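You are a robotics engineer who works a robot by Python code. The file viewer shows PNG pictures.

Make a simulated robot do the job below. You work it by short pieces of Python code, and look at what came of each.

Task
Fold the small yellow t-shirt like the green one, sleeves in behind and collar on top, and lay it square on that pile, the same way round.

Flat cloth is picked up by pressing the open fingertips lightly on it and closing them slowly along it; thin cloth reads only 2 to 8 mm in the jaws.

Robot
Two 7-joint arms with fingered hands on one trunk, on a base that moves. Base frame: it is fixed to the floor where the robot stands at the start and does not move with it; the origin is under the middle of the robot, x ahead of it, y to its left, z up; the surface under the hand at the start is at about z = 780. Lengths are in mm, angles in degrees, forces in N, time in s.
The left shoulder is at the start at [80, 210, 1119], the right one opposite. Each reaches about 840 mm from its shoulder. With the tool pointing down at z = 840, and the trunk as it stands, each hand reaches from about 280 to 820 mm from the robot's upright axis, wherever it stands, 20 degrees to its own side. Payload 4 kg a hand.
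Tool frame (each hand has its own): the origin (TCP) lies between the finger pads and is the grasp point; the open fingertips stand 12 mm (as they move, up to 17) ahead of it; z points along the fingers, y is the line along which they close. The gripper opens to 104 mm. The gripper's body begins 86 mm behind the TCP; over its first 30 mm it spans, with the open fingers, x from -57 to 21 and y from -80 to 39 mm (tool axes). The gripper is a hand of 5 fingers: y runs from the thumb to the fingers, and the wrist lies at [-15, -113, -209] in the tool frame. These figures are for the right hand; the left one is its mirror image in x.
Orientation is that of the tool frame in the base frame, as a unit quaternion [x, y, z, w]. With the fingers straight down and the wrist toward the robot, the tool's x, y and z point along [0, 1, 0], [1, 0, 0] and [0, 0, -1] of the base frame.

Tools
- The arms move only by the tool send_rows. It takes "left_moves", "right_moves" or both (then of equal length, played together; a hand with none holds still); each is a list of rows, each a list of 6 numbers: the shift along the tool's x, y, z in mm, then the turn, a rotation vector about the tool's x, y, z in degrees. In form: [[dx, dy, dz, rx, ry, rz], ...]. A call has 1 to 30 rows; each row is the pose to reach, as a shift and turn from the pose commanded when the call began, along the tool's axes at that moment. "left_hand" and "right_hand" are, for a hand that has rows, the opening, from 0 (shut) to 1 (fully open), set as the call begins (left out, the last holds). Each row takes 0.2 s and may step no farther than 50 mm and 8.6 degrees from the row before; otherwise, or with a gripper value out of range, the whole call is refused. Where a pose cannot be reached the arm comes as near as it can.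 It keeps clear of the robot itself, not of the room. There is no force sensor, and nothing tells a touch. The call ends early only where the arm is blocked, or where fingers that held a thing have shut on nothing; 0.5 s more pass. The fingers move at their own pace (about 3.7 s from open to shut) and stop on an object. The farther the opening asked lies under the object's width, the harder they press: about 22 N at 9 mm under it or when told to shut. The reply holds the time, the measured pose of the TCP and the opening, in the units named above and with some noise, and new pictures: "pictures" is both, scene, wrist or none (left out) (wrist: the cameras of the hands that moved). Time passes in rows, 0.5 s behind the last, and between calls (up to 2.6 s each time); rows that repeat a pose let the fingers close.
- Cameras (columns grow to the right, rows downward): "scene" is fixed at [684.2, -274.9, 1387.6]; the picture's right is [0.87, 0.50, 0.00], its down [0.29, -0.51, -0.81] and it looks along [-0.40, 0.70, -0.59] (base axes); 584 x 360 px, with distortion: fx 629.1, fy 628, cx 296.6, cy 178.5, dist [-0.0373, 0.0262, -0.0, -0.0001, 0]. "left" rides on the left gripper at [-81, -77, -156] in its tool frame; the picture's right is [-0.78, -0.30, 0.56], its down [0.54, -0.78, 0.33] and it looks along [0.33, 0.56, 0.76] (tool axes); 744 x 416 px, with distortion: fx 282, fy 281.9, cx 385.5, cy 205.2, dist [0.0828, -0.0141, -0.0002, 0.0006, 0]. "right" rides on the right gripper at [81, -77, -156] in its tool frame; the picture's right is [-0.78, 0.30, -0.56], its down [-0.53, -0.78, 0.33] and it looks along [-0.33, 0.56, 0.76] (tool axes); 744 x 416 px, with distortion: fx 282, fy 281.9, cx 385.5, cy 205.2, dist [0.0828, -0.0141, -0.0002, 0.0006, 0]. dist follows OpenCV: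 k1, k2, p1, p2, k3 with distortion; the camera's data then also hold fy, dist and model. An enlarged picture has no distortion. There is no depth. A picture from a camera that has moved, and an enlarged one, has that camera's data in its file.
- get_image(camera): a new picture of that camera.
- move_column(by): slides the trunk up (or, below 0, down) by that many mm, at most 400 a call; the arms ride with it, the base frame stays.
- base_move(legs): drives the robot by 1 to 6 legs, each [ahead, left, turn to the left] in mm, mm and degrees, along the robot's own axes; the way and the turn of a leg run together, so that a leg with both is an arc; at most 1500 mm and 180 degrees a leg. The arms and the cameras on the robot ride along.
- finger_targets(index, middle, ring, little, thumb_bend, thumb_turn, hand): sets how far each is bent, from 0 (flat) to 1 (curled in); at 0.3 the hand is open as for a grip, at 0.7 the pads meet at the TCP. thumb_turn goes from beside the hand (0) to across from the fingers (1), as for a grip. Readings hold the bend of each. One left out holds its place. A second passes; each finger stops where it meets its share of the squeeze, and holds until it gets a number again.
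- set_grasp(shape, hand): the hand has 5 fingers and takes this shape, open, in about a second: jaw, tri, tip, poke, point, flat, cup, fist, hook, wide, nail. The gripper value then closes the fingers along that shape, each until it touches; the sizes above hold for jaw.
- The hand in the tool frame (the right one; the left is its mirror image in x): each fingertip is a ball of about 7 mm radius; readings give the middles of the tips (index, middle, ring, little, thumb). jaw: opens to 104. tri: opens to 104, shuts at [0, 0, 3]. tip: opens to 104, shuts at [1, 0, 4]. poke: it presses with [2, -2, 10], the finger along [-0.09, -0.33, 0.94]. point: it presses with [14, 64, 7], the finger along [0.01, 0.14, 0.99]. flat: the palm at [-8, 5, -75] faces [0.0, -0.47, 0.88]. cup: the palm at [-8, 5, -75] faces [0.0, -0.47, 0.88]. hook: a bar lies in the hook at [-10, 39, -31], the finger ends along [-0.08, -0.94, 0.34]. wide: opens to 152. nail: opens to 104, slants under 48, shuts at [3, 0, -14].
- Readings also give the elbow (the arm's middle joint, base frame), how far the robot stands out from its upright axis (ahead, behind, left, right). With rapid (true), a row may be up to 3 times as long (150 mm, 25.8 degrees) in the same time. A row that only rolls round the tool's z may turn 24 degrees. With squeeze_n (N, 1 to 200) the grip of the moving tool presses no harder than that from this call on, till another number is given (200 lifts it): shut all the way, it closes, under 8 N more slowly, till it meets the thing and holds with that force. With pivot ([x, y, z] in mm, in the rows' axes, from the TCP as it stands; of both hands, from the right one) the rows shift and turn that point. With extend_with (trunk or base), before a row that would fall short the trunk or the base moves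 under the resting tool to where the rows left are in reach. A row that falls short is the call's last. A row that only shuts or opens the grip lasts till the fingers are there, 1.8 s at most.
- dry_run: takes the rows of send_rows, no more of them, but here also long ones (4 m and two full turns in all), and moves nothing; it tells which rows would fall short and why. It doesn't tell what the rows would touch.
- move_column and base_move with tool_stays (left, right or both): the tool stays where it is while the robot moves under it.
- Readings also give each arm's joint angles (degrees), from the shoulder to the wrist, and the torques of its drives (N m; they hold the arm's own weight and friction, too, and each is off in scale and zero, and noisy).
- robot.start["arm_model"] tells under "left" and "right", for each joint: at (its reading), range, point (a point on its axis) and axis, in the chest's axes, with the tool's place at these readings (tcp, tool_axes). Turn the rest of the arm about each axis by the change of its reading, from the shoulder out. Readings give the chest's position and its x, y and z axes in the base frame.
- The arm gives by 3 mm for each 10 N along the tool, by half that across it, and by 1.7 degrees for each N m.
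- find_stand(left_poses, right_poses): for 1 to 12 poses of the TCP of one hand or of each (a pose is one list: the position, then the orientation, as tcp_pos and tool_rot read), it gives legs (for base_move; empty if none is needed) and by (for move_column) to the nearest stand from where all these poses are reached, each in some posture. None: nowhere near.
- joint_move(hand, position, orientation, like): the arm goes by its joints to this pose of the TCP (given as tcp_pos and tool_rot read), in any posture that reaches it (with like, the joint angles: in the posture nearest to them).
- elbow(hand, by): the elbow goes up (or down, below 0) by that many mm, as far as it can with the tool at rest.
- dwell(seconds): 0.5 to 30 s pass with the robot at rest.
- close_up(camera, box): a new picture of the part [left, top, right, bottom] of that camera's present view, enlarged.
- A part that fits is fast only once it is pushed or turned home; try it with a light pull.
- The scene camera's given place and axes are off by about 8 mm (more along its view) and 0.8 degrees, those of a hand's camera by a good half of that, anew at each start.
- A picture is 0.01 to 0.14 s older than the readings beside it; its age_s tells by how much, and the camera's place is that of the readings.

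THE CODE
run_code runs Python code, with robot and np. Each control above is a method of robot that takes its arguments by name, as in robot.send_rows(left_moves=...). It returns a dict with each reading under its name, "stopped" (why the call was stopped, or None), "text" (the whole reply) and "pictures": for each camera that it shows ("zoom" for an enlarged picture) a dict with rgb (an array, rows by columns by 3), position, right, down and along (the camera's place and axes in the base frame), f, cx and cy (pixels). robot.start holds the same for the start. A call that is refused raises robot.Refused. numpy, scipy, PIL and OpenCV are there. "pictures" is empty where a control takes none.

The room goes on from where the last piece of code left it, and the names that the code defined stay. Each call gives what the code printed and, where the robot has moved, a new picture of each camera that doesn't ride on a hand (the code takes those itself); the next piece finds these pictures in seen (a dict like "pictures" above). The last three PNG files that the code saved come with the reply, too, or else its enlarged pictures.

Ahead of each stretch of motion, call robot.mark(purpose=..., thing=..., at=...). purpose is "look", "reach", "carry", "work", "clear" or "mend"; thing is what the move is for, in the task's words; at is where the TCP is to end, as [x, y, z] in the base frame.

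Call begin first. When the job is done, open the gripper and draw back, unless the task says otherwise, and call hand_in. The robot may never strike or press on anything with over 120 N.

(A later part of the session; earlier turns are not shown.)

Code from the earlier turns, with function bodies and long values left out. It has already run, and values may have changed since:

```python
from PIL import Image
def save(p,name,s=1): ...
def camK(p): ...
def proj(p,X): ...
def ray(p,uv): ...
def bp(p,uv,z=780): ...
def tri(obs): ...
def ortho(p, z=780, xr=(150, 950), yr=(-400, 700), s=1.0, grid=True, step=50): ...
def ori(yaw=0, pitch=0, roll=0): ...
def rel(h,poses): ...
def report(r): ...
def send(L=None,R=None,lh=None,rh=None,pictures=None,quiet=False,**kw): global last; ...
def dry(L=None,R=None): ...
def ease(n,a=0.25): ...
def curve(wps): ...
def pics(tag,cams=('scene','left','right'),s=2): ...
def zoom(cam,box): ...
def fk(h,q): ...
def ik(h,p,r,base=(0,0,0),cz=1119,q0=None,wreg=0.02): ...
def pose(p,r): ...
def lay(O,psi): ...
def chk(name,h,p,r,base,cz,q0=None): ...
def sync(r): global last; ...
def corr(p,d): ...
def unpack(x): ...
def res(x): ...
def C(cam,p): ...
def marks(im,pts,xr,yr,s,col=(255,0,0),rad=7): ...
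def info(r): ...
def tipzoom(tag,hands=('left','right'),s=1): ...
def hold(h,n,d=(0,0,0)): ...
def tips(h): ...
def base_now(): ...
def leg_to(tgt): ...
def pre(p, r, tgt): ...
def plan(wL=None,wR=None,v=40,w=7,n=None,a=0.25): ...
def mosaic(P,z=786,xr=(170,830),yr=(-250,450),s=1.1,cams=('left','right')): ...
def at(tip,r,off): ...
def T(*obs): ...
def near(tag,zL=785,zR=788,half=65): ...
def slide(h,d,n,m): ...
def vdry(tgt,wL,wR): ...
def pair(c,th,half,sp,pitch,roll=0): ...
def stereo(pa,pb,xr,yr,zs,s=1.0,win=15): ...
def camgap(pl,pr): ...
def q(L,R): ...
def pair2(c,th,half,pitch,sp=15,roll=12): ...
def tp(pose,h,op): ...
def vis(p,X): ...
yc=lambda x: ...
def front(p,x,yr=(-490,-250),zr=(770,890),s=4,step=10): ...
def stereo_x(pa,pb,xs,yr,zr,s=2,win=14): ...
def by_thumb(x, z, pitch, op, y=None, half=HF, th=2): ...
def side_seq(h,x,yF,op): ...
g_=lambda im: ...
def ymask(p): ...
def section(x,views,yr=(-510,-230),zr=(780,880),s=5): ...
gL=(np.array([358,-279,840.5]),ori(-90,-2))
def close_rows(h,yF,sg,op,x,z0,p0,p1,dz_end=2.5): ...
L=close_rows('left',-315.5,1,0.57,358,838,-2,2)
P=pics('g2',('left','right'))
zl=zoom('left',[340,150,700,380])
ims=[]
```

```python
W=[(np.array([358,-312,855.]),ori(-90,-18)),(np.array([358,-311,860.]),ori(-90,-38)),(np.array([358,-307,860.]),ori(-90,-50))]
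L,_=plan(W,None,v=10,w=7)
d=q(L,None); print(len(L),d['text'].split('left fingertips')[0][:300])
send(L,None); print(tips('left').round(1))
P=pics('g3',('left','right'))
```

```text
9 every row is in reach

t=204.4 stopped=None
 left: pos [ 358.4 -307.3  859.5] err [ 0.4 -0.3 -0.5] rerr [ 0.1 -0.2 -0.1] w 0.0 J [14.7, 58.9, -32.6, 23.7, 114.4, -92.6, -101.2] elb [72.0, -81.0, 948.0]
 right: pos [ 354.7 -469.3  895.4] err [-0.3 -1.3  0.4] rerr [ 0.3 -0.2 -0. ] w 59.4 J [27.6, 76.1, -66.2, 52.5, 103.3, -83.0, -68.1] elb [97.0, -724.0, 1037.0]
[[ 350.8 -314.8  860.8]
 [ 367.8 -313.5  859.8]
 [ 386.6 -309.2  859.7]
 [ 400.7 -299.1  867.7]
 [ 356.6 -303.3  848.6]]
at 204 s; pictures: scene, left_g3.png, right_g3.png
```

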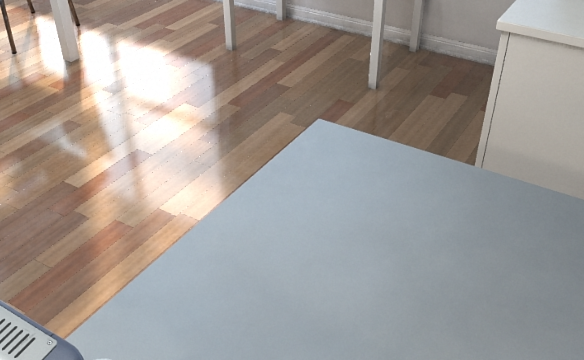

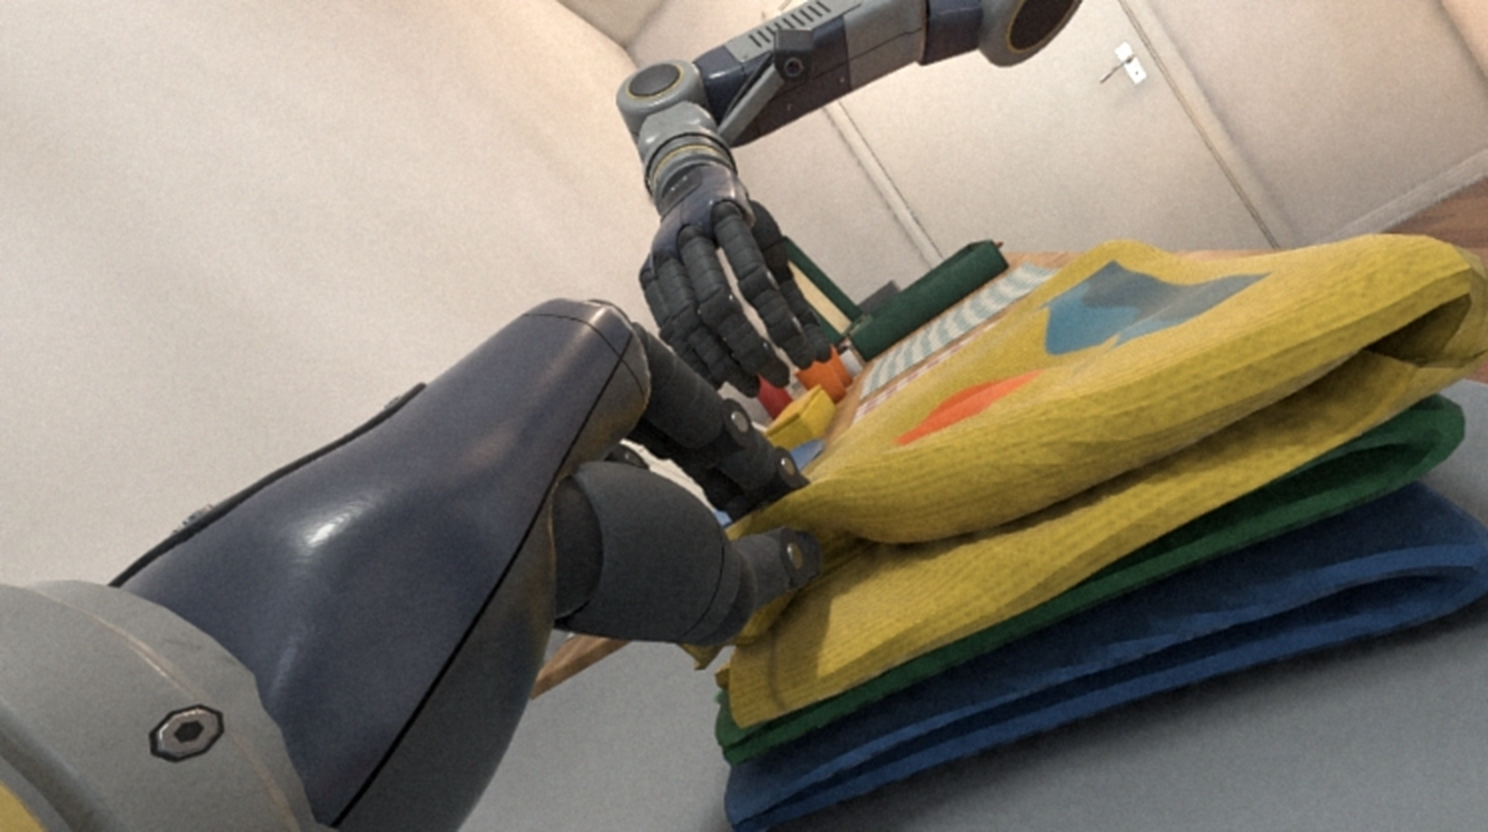

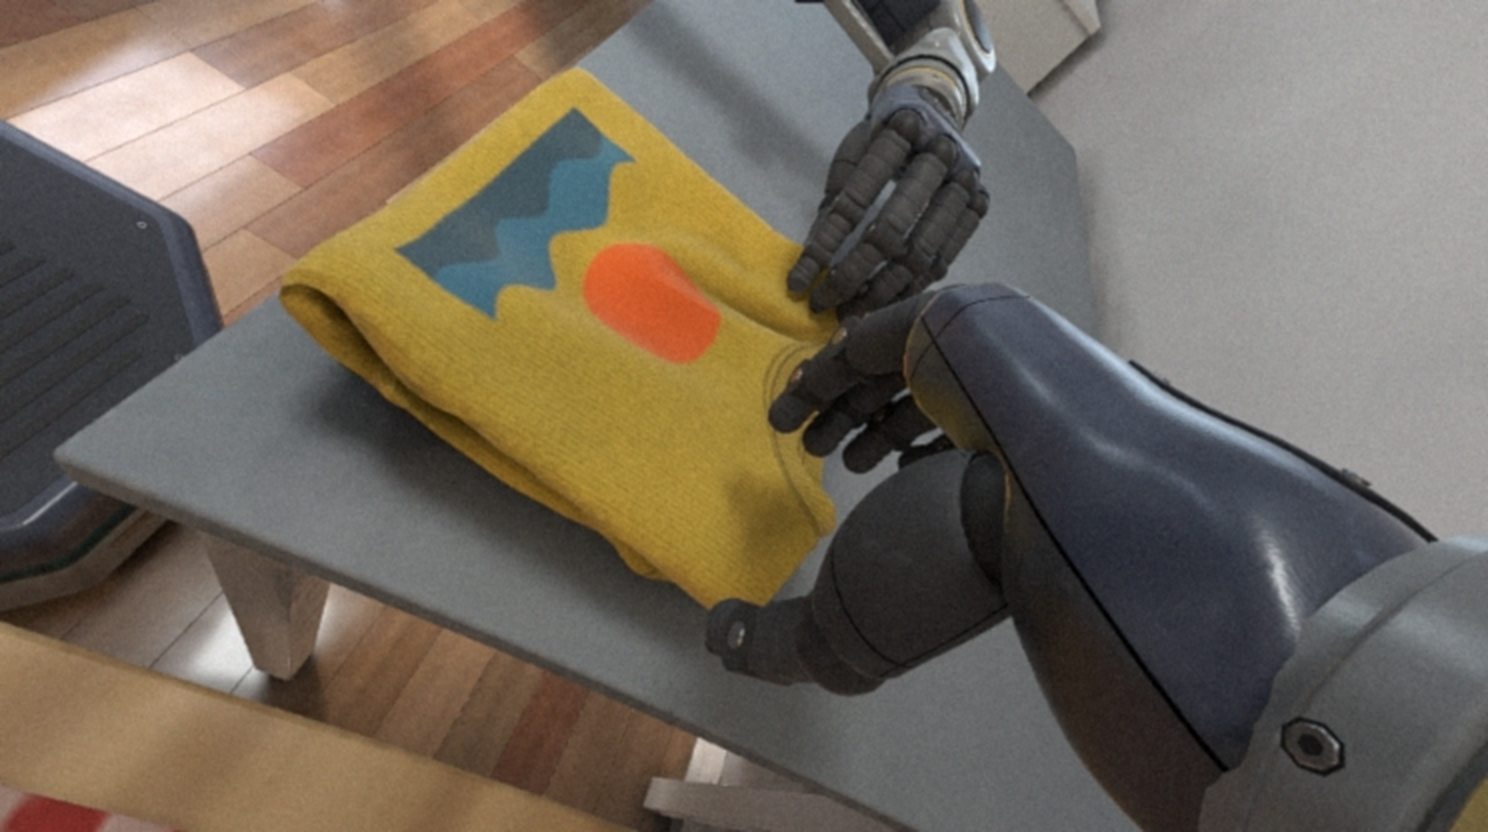

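```python
L,_=plan([(np.array([359,-293,857.]),ori(-90,-52))],None,n=3)
send(L,None); print(tips('left').round(1))
P=pics('g4',('left','right'))
```

```text
t=205.6 stopped=None
 left: pos [ 359.4 -293.2  856.8] err [ 0.4 -0.2 -0.2] rerr [ 0.   0.1 -0.1] w 0.0 J [14.4, 60.6, -31.4, 17.5, 115.3, -96.0, -104.5] elb [77.0, -82.0, 955.0]
 right: pos [ 354.6 -469.4  895.5] err [-0.4 -1.4  0.5] rerr [ 0.4 -0.2 -0. ] w 59.4 J [27.6, 76.1, -66.2, 52.6, 103.3, -83.0, -68.1] elb [97.0, -724.0, 1037.0]
[[ 351.8 -300.7  858.4]
 [ 368.8 -299.4  857.3]
 [ 387.6 -295.1  856.9]
 [ 401.7 -284.7  864.5]
 [ 357.6 -289.6  845.8]]
at 206 s; pictures: scene, left_g4.png, right_g4.png
```

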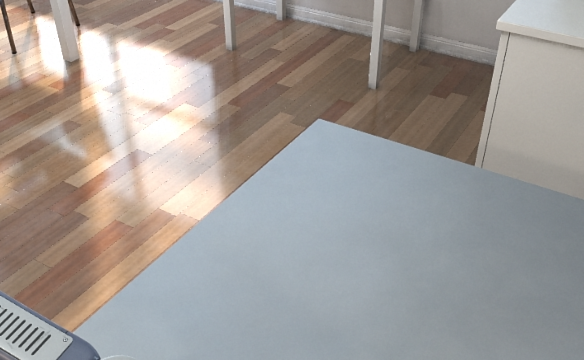

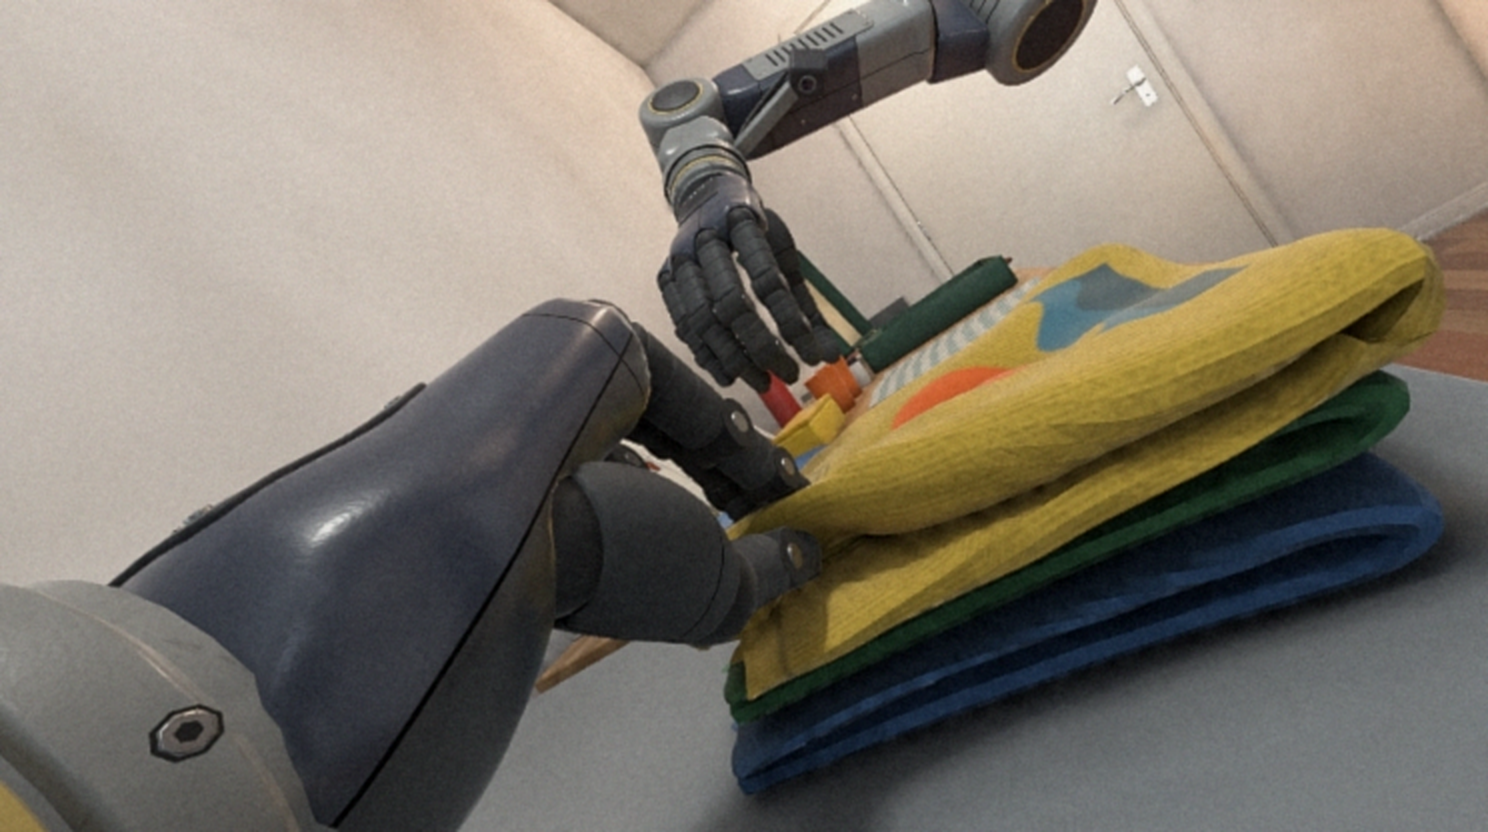

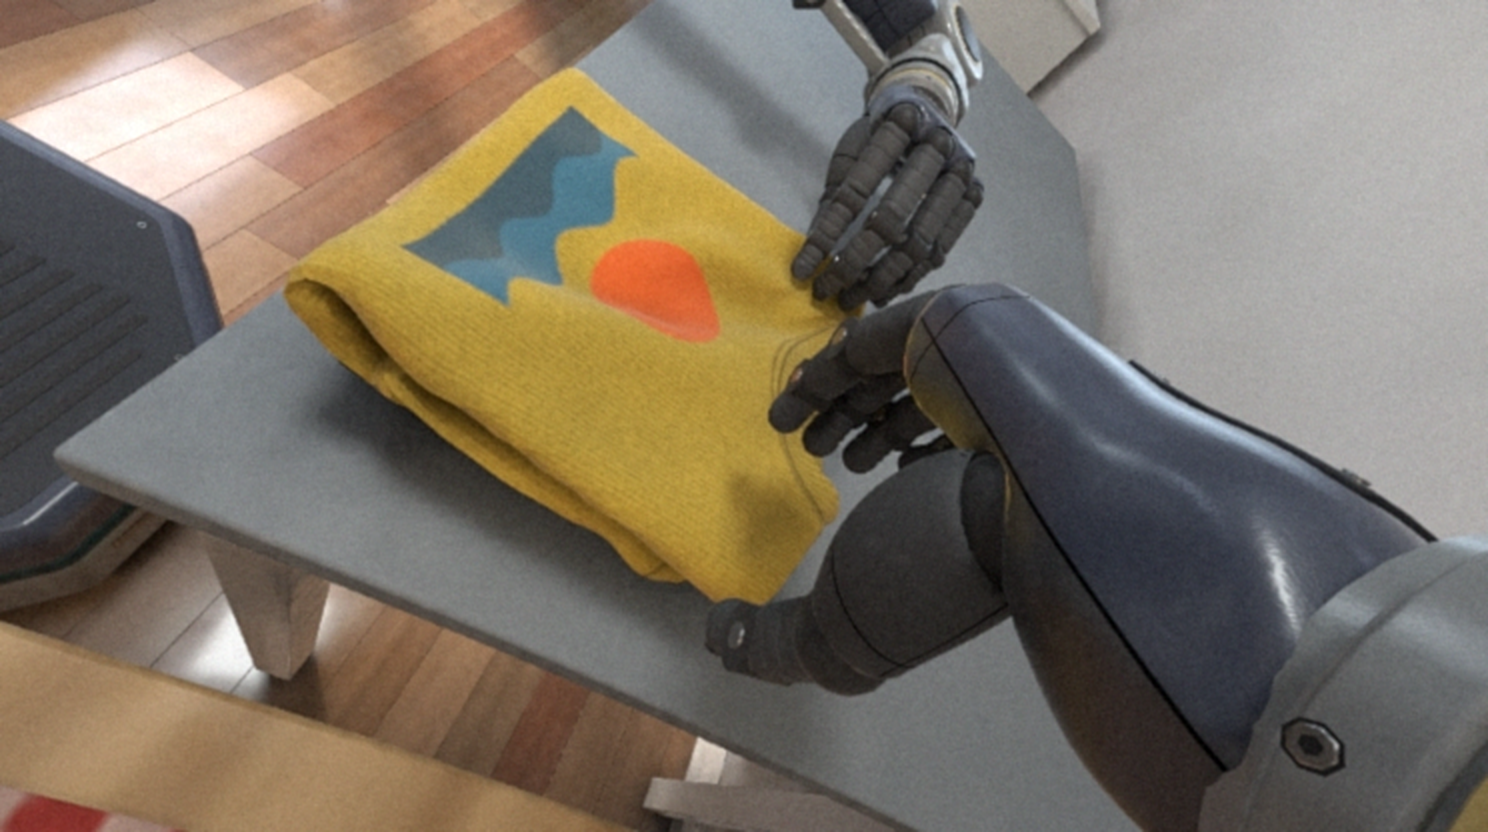

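```python
def thumb_rows(sg,x,rows,opmax):
    out=[]
    for i,(y,z,p) in enumerate(rows):
        op=min(opmax,(i+1.7)*0.2/3.7); r=ori(-90*sg,p)
        out.append((np.array([x,y,z],float)-r.apply([0,-8-52*op,3]),r))
    return out
L=thumb_rows(1,359,[(-289,847,-51),(-285,846,-50),(-277,845,-48),(-267,846,-45),(-257,849,-40),(-250,856,-33),(-246,866,-26),(-244,876,-19),(-243,882,-13)],0.35)
print([p.round().tolist() for p,r in L])
d=q(L,None); print(len(L),d['text'].split('left fingertips')[0][:300])
if 'every row is in reach' in d['text']:
    send(L,None,0.35); print(tips('left').round(1))
    P=pics('g5',('left','right'))
    Image.fromarray(mosaic(P,z=840,xr=(150,520),yr=(-560,-190),s=2)).save('mos.png')
```

```text
[[359.0, -295.0, 859.0], [359.0, -293.0, 860.0], [359.0, -287.0, 861.0], [359.0, -280.0, 863.0], [359.0, -273.0, 867.0], [359.0, -270.0, 873.0], [359.0, -268.0, 880.0], [359.0, -268.0, 887.0], [359.0, -268.0, 891.0]]
9 every row is in reach

t=208.2 stopped=None
 left: pos [ 358.1 -268.4  890.9] err [-0.9 -0.5  0.1] rerr [ 0.1 -0.1  0. ] w 37.4 J [21.2, 69.2, -49.0, 46.1, 94.6, -88.6, -74.4] elb [86.0, -40.0, 999.0]
 right: pos [ 354.7 -469.4  895.4] err [-0.3 -1.4  0.4] rerr [ 0.4 -0.2 -0. ] w 59.4 J [27.6, 76.0, -66.2, 52.5, 103.3, -83.0, -68.2] elb [97.0, -724.0, 1038.0]
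[[ 352.  -293.1  893. ]
 [ 369.4 -294.1  892.7]
 [ 385.3 -292.6  896.2]
 [ 401.4 -293.4  908.5]
 [ 357.7 -243.4  882. ]]
at 208 s; pictures: scene, left_g5.png, right_g5.png, mos.png
```

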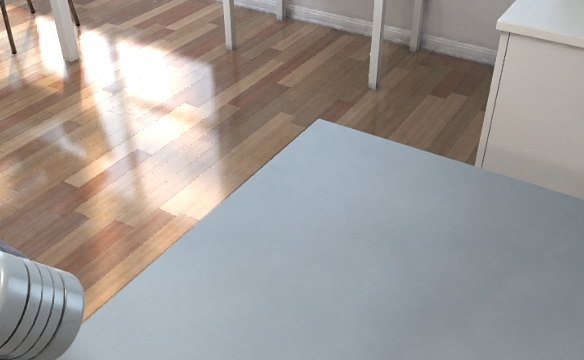

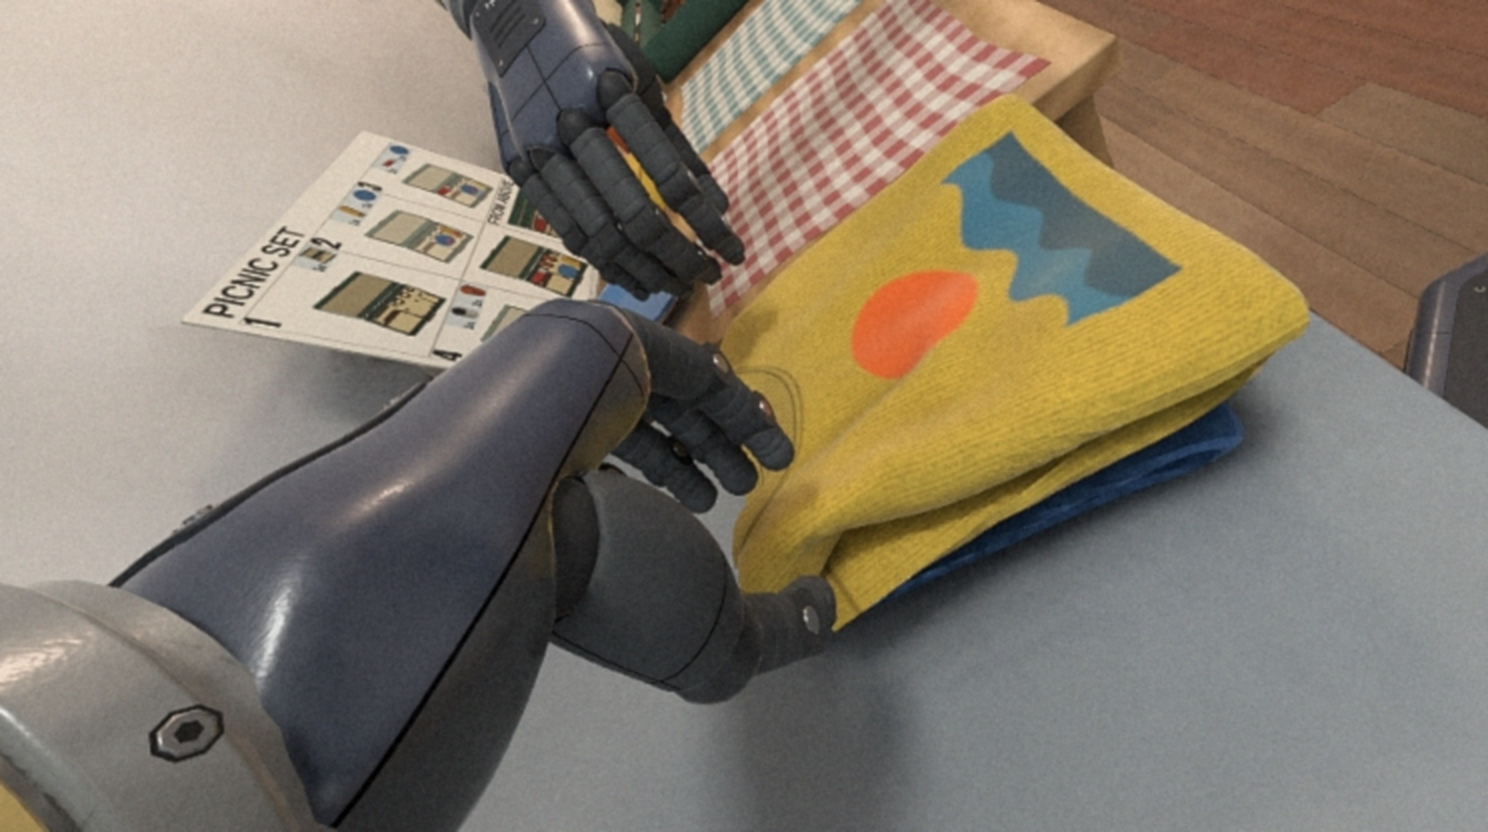

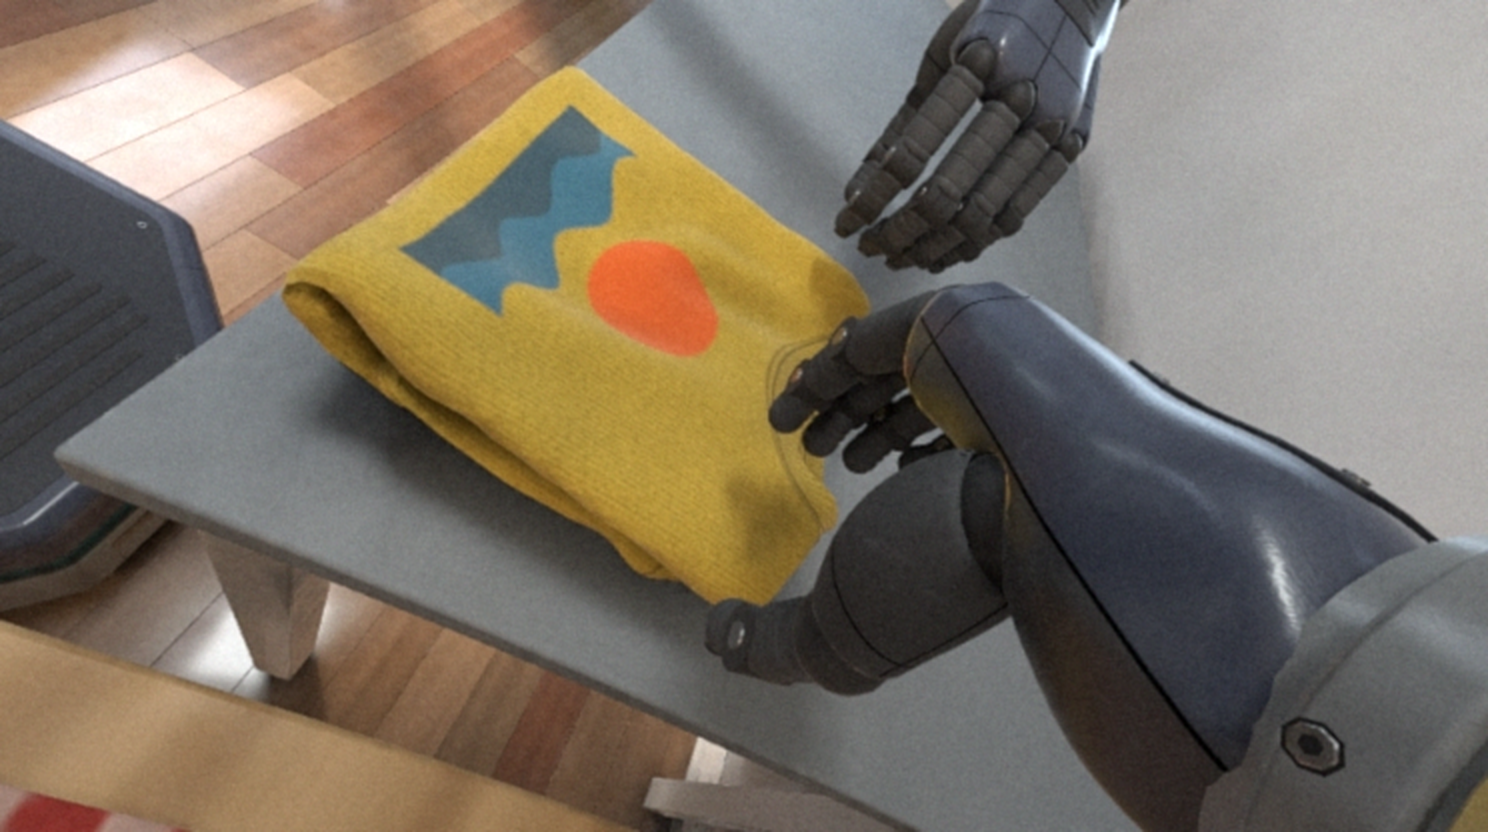

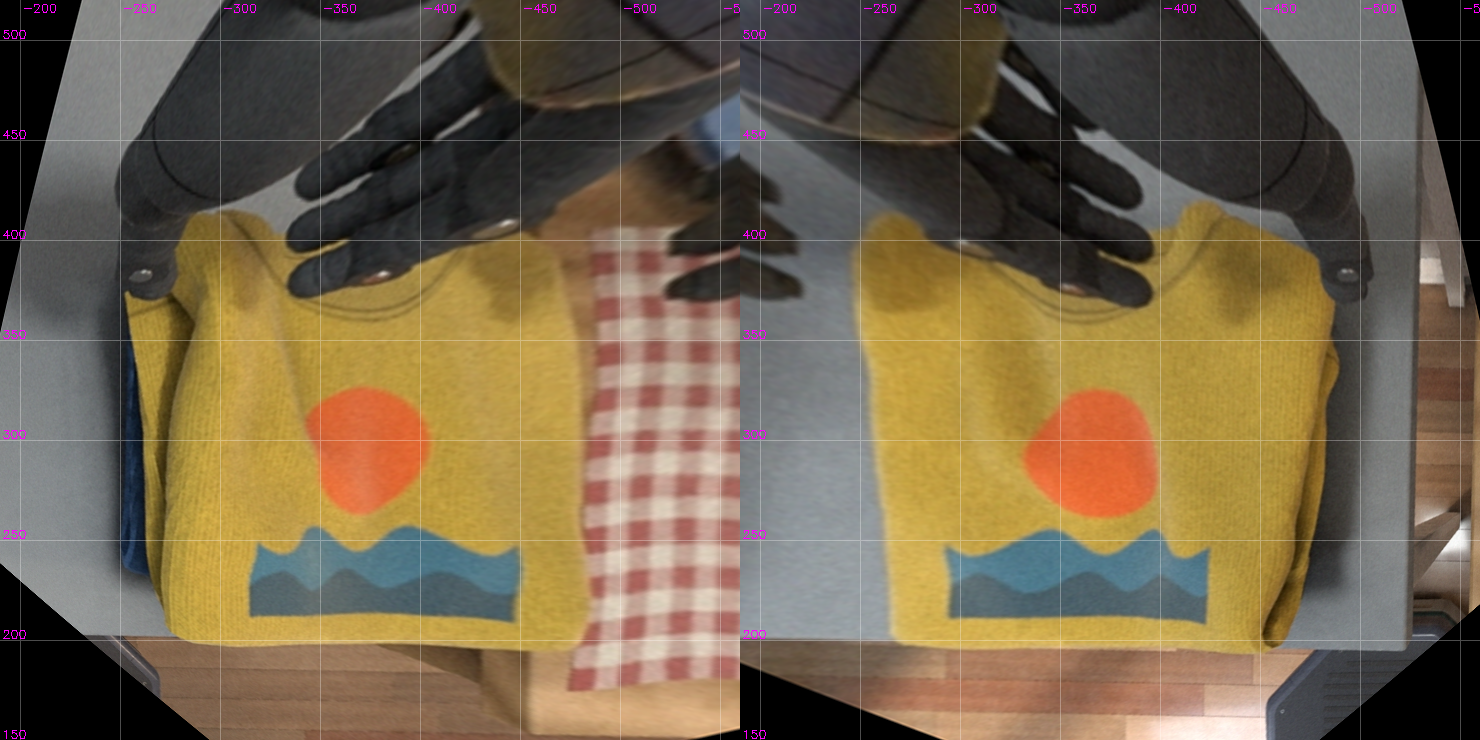

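```python
robot.mark(purpose='mend',thing='yellow t-shirt: tuck the right shoulder in',at=[356,-461,840])
gR=(np.array([356,-460.5,839.5]),ori(90,-2))
_,R=plan(None,[gR],v=15,w=5)
send(None,R)
print(tips('right').round(1))
P=pics('g6',('left','right'))
zr=zoom('right',[100,100,440,380]); ims=[]
for z in (820,835):
    a=ortho(C('right',zr),z,(200,420),(-520,-390),4,step=10); marks(a,tips('right'),(200,420),(-520,-390),4); ims.append(g_(a))
Image.fromarray(np.hstack(ims)).save('mos.png')
```

```text
t=209.6 stopped=None
 left: pos [ 358.3 -268.4  891.4] err [-0.7 -0.5  0.6] rerr [ 0.  -0.1  0.1] w 37.4 J [21.1, 69.3, -48.9, 45.8, 94.7, -88.7, -74.5] elb [86.0, -41.0, 1000.0]
 right: pos [ 356.  -462.4  841. ] err [ 0.  -1.9  1.5] rerr [ 0.1 -0.2 -0. ] w 59.2 J [25.2, 71.8, -68.3, 50.3, 98.6, -79.4, -70.4] elb [97.0, -711.0, 1017.0]
[[ 350.9 -426.2  839. ]
 [ 366.1 -424.9  839.3]
 [ 383.  -425.5  842.6]
 [ 398.2 -422.8  855.3]
 [ 356.4 -500.6  836.6]]
at 210 s; pictures: scene, left_g6.png, right_g6.png, mos.png
```

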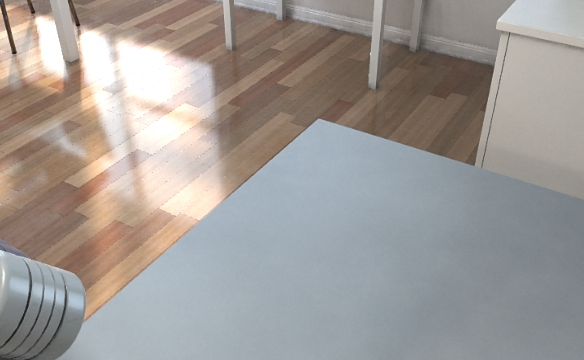

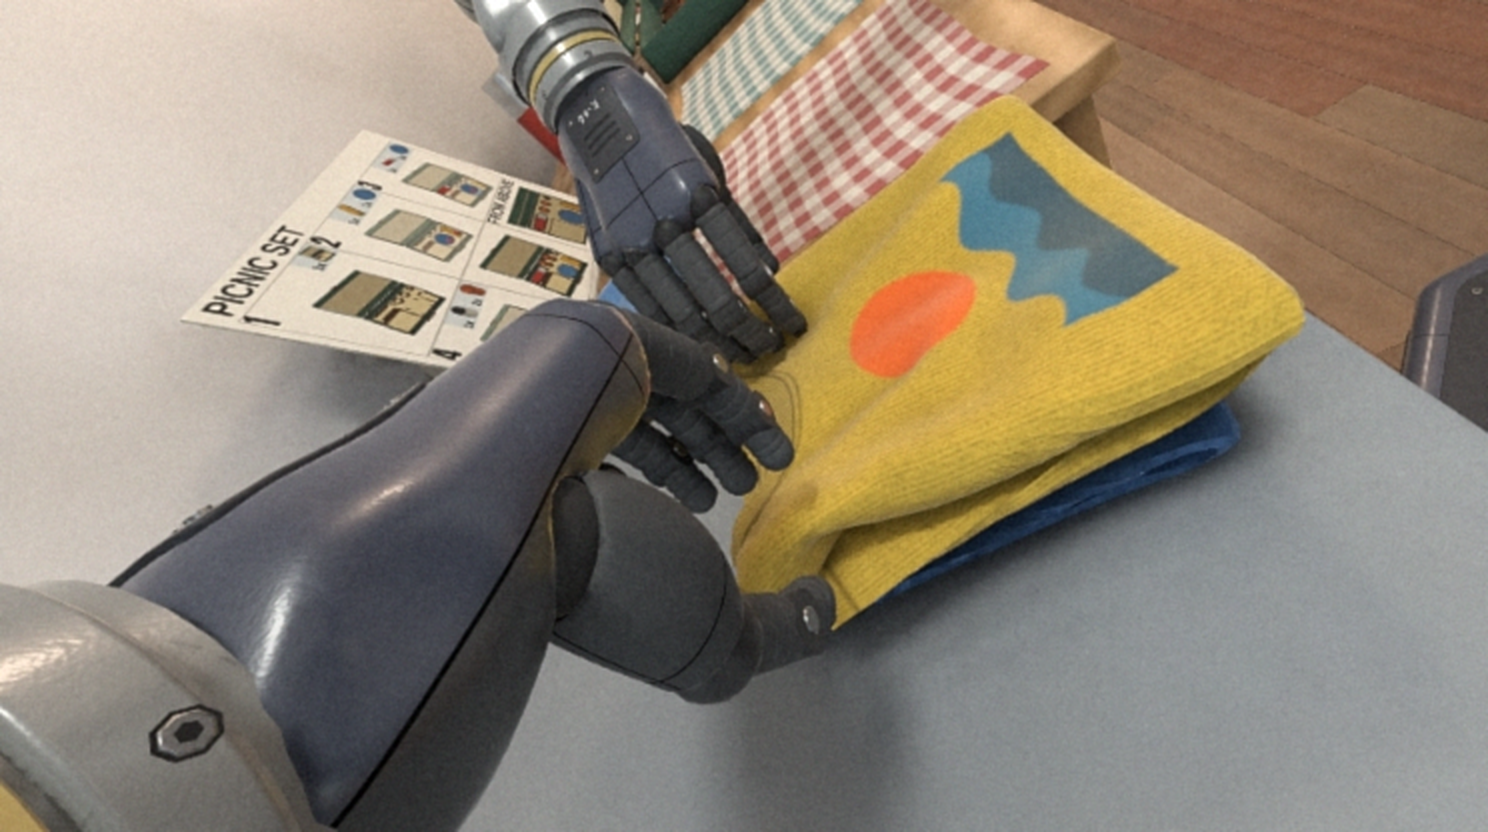

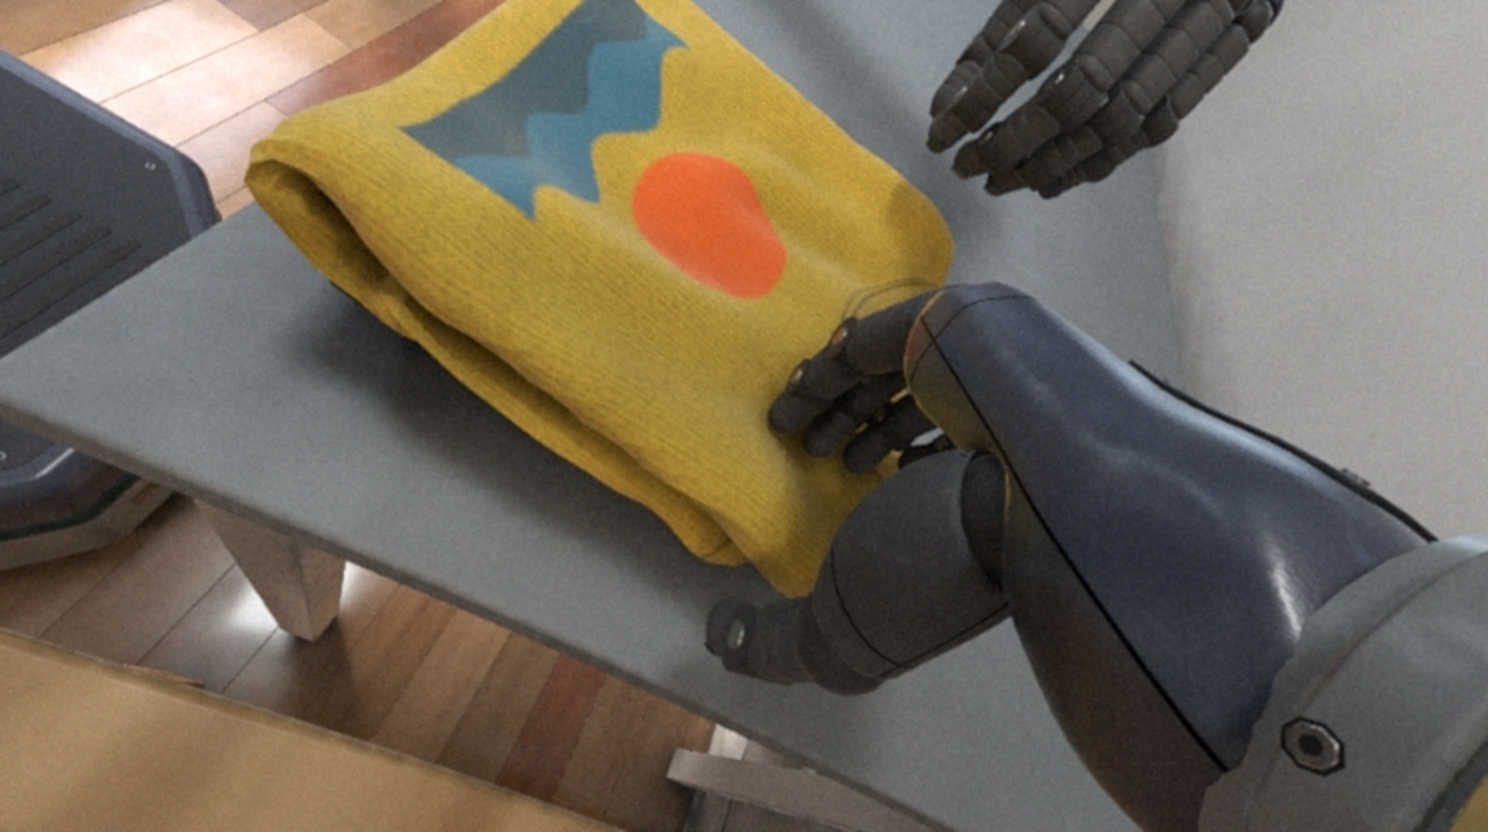

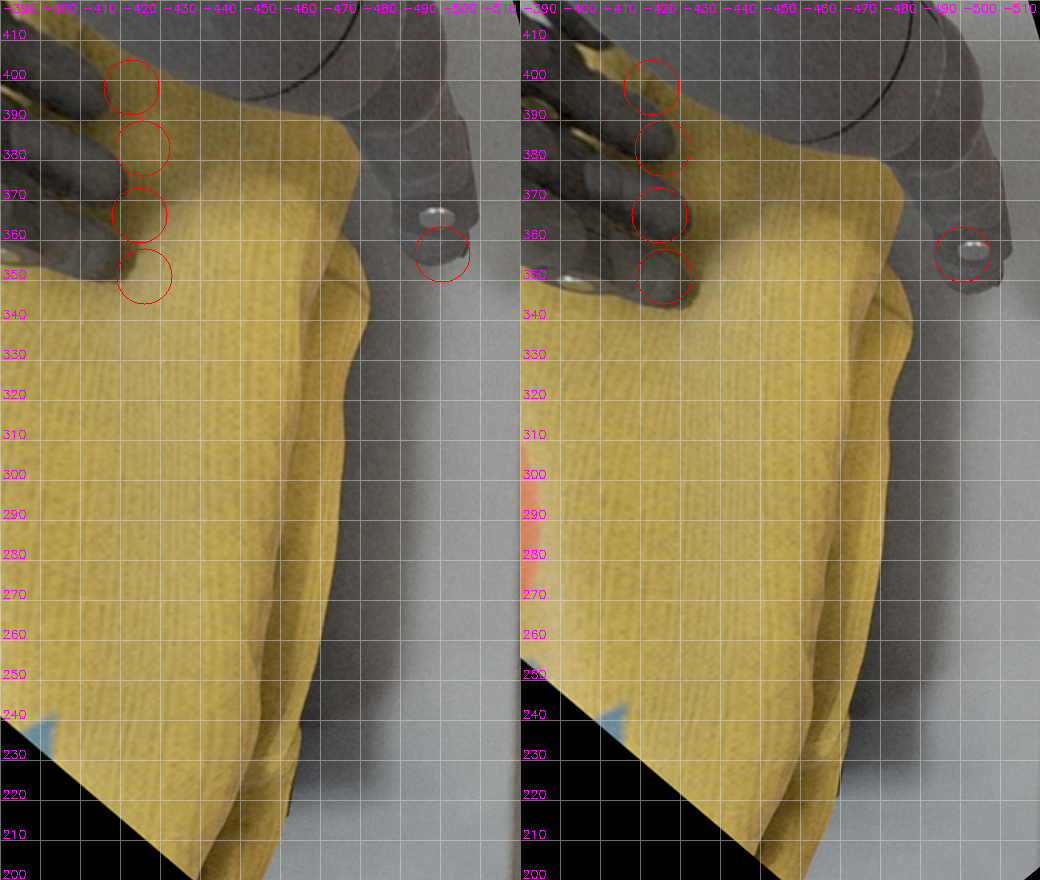

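```python
R=close_rows('right',-424,-1,0.57,356,837,-2,1)
send(None,R,None,0,quiet=True)
print(tips('right').round(1))
Pg7=pics('g7',('right',))
W=[(np.array([356,-431,852.]),ori(90,-18)),(np.array([357,-436,856.]),ori(90,-38)),(np.array([357,-442,854.]),ori(90,-50))]
_,R=plan(None,W,v=10,w=7)
d=q(None,R); print(len(R),d['text'].split('right fingertips')[0][:300])
if 'every row is in reach' in d['text']:
    send(None,R); print(tips('right').round(1))
    P=pics('g8',('left','right'))
```

```text
[[ 348.4 -427.7  839.4]
 [ 367.  -427.1  838.9]
 [ 383.8 -432.3  843.3]
 [ 399.3 -430.7  855.9]
 [ 356.8 -444.9  839.1]]
9 every row is in reach

t=214.9 stopped=None
 left: pos [ 358.6 -268.4  891.2] err [-0.4 -0.5  0.4] rerr [ 0.  -0.1  0.1] w 37.4 J [21.1, 69.4, -48.9, 45.9, 94.7, -88.7, -74.5] elb [86.0, -41.0, 999.0]
 right: pos [ 357.4 -443.6  853.9] err [ 0.4 -1.6 -0.1] rerr [ 0.4 -0.3 -0.2] w 0.0 J [22.3, 57.9, -45.6, 27.3, 125.4, -90.7, -102.0] elb [71.0, -682.0, 946.0]
[[ 350.8 -436.6  855.6]
 [ 369.3 -436.1  855.2]
 [ 384.5 -442.4  854. ]
 [ 400.2 -451.9  862.6]
 [ 357.3 -446.6  843.9]]
at 215 s; pictures: scene, right_g7.png, left_g8.png, right_g8.png
```

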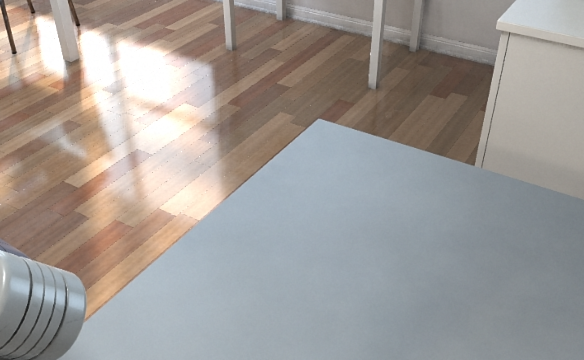

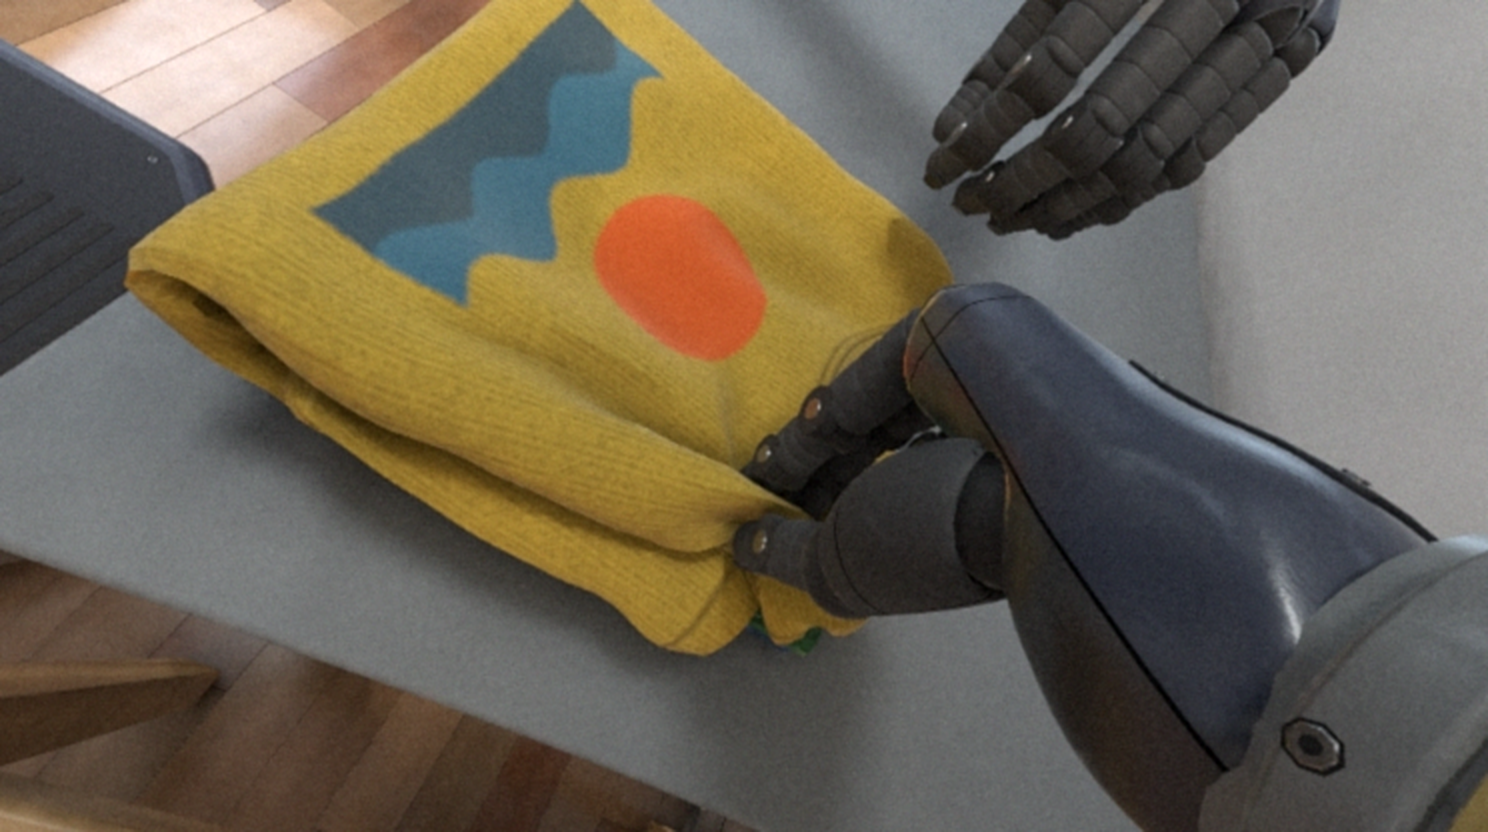

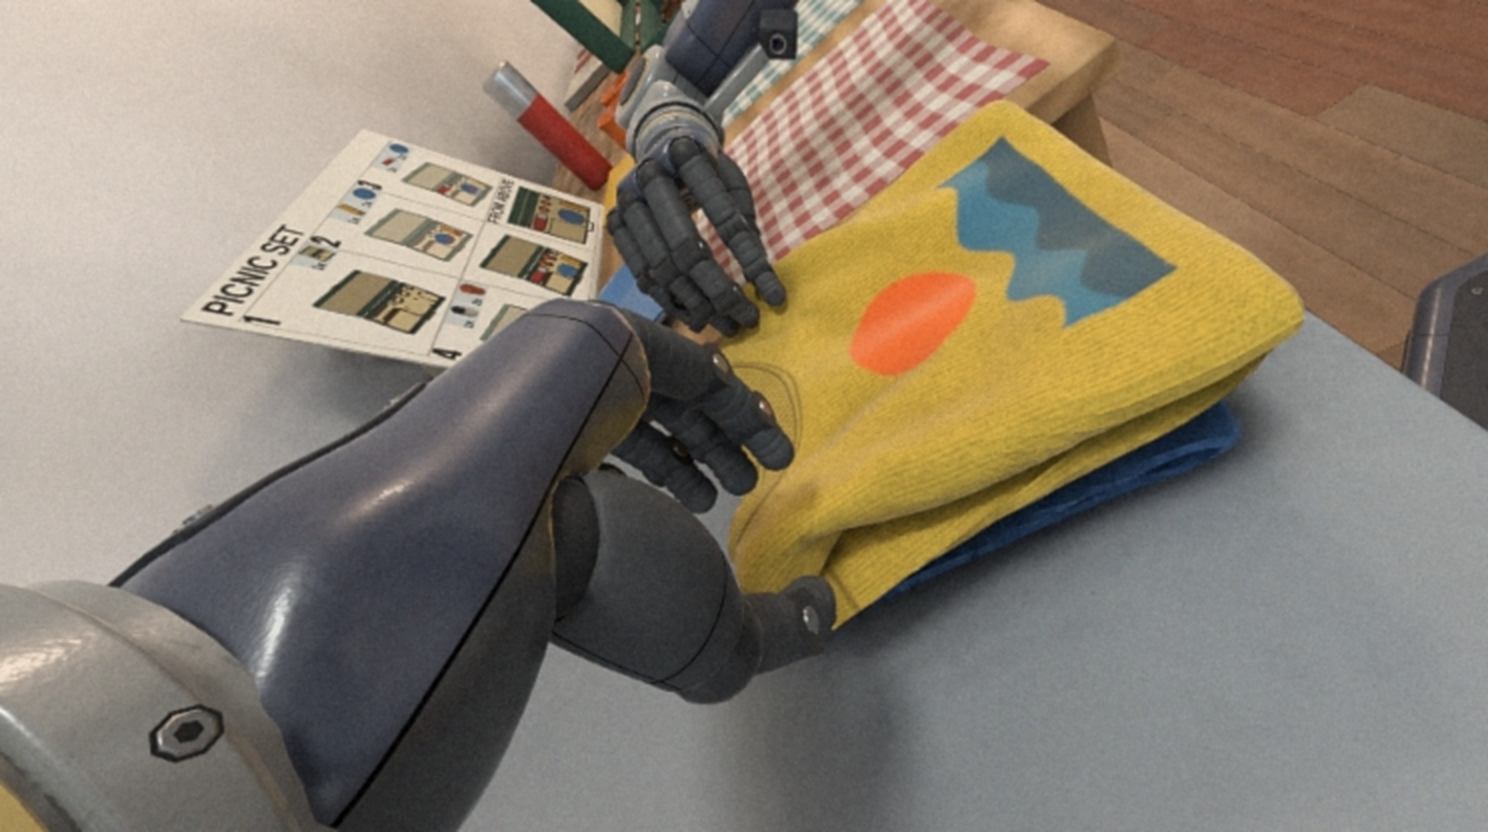

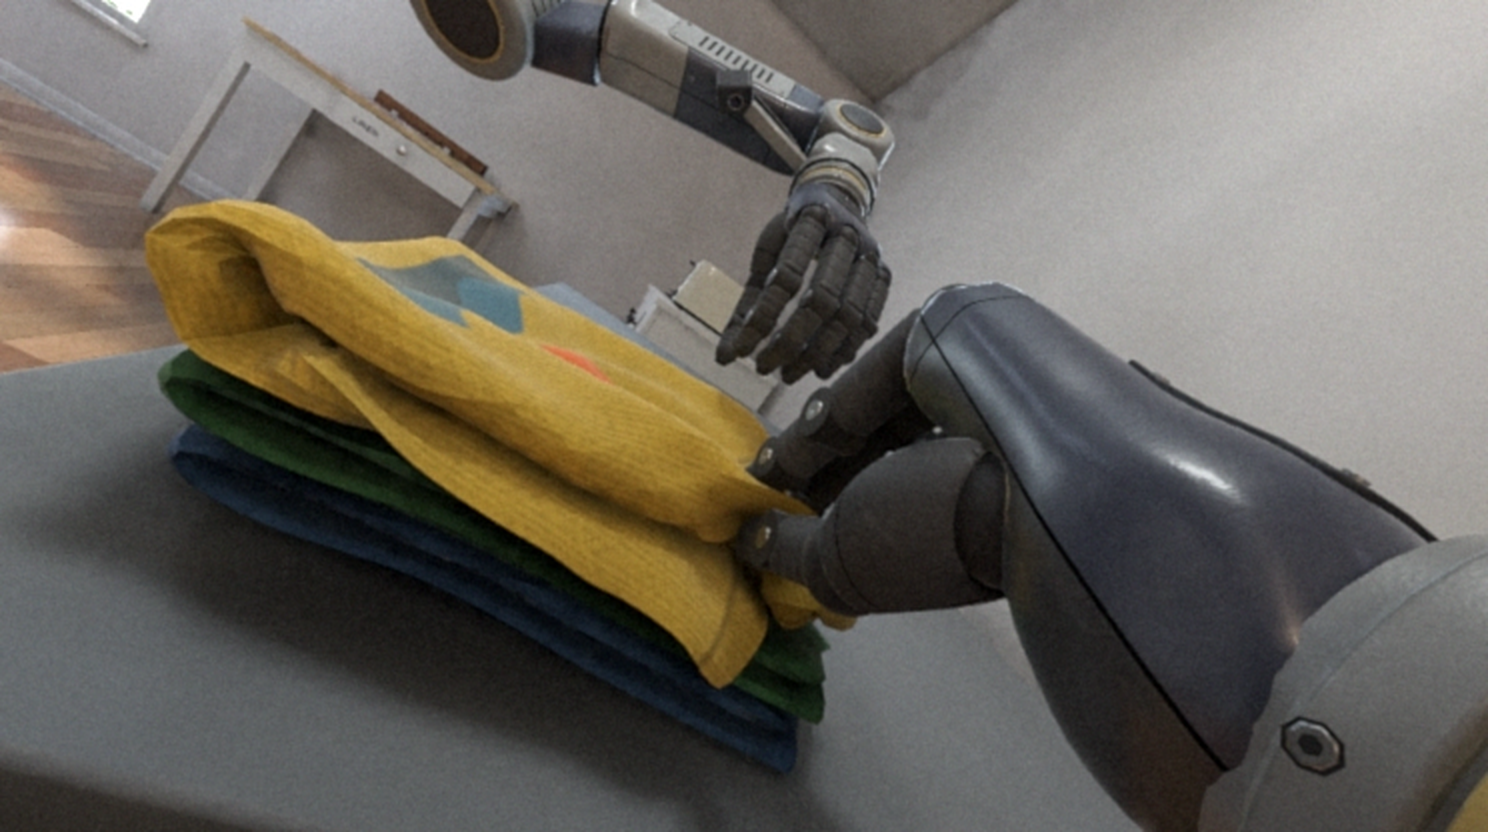

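```python
R=thumb_rows(-1,357,[(-446,844,-50),(-450,843,-50),(-458,843,-49),(-469,843,-48),(-481,844,-47),(-493,844,-46)],0.24)
send(None,R,None,0.24,quiet=True)
robot.mark(purpose='mend',thing='yellow t-shirt: push the lower edges in',at=[322,-460,829])
def beak(sg,x,y,z,p=-42):
    r=ori(-90*sg,p); return (np.array([x,y,z],float)-r.apply([0,7,4]),r)
WL=[beak(1,354,-252,862,-30),beak(1,352,-244,829)]
WR=[beak(-1,340,-497,848),beak(-1,322,-497,819)]
L,R=plan(WL,WR,v=16,w=6)
d=q(L,R); print(len(L),d['text'].split('left fingertips')[0][:300])
if 'every row is in reach' in d['text']:
    send(L,R,0,0); print(tips('left').round(1),tips('right').round(1))
    P=pics('g9',('left','right'))
```

```text
6 every row is in reach

t=218.8 stopped=None
 left: pos [ 352.4 -236.4  827.7] err [ 0.4 -0.3  0.4] rerr [ 0.1 -0.3 -0.2] w 0.0 J [19.8, 61.9, -35.8, 17.6, 108.7, -97.7, -105.9] elb [72.0, -56.0, 963.0]
 right: pos [ 321.4 -506.2  817.9] err [-0.6 -1.3  0.6] rerr [ 0.2 -0.3 -0.1] w 0.0 J [34.4, 53.9, -51.6, 37.6, 118.6, -92.2, -100.3] elb [34.0, -722.0, 932.0]
[[ 346.5 -243.8  829.5]
 [ 363.9 -242.2  827.3]
 [ 379.4 -239.2  830.1]
 [ 395.1 -233.2  841.2]
 [ 352.6 -232.1  819.4]] [[ 315.4 -499.4  818.7]
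 [ 332.7 -502.1  816.2]
 [ 349.9 -503.   820.6]
 [ 364.9 -509.7  831.6]
 [ 321.6 -506.4  814.8]]
at 219 s; pictures: scene, left_g9.png, right_g9.png
```

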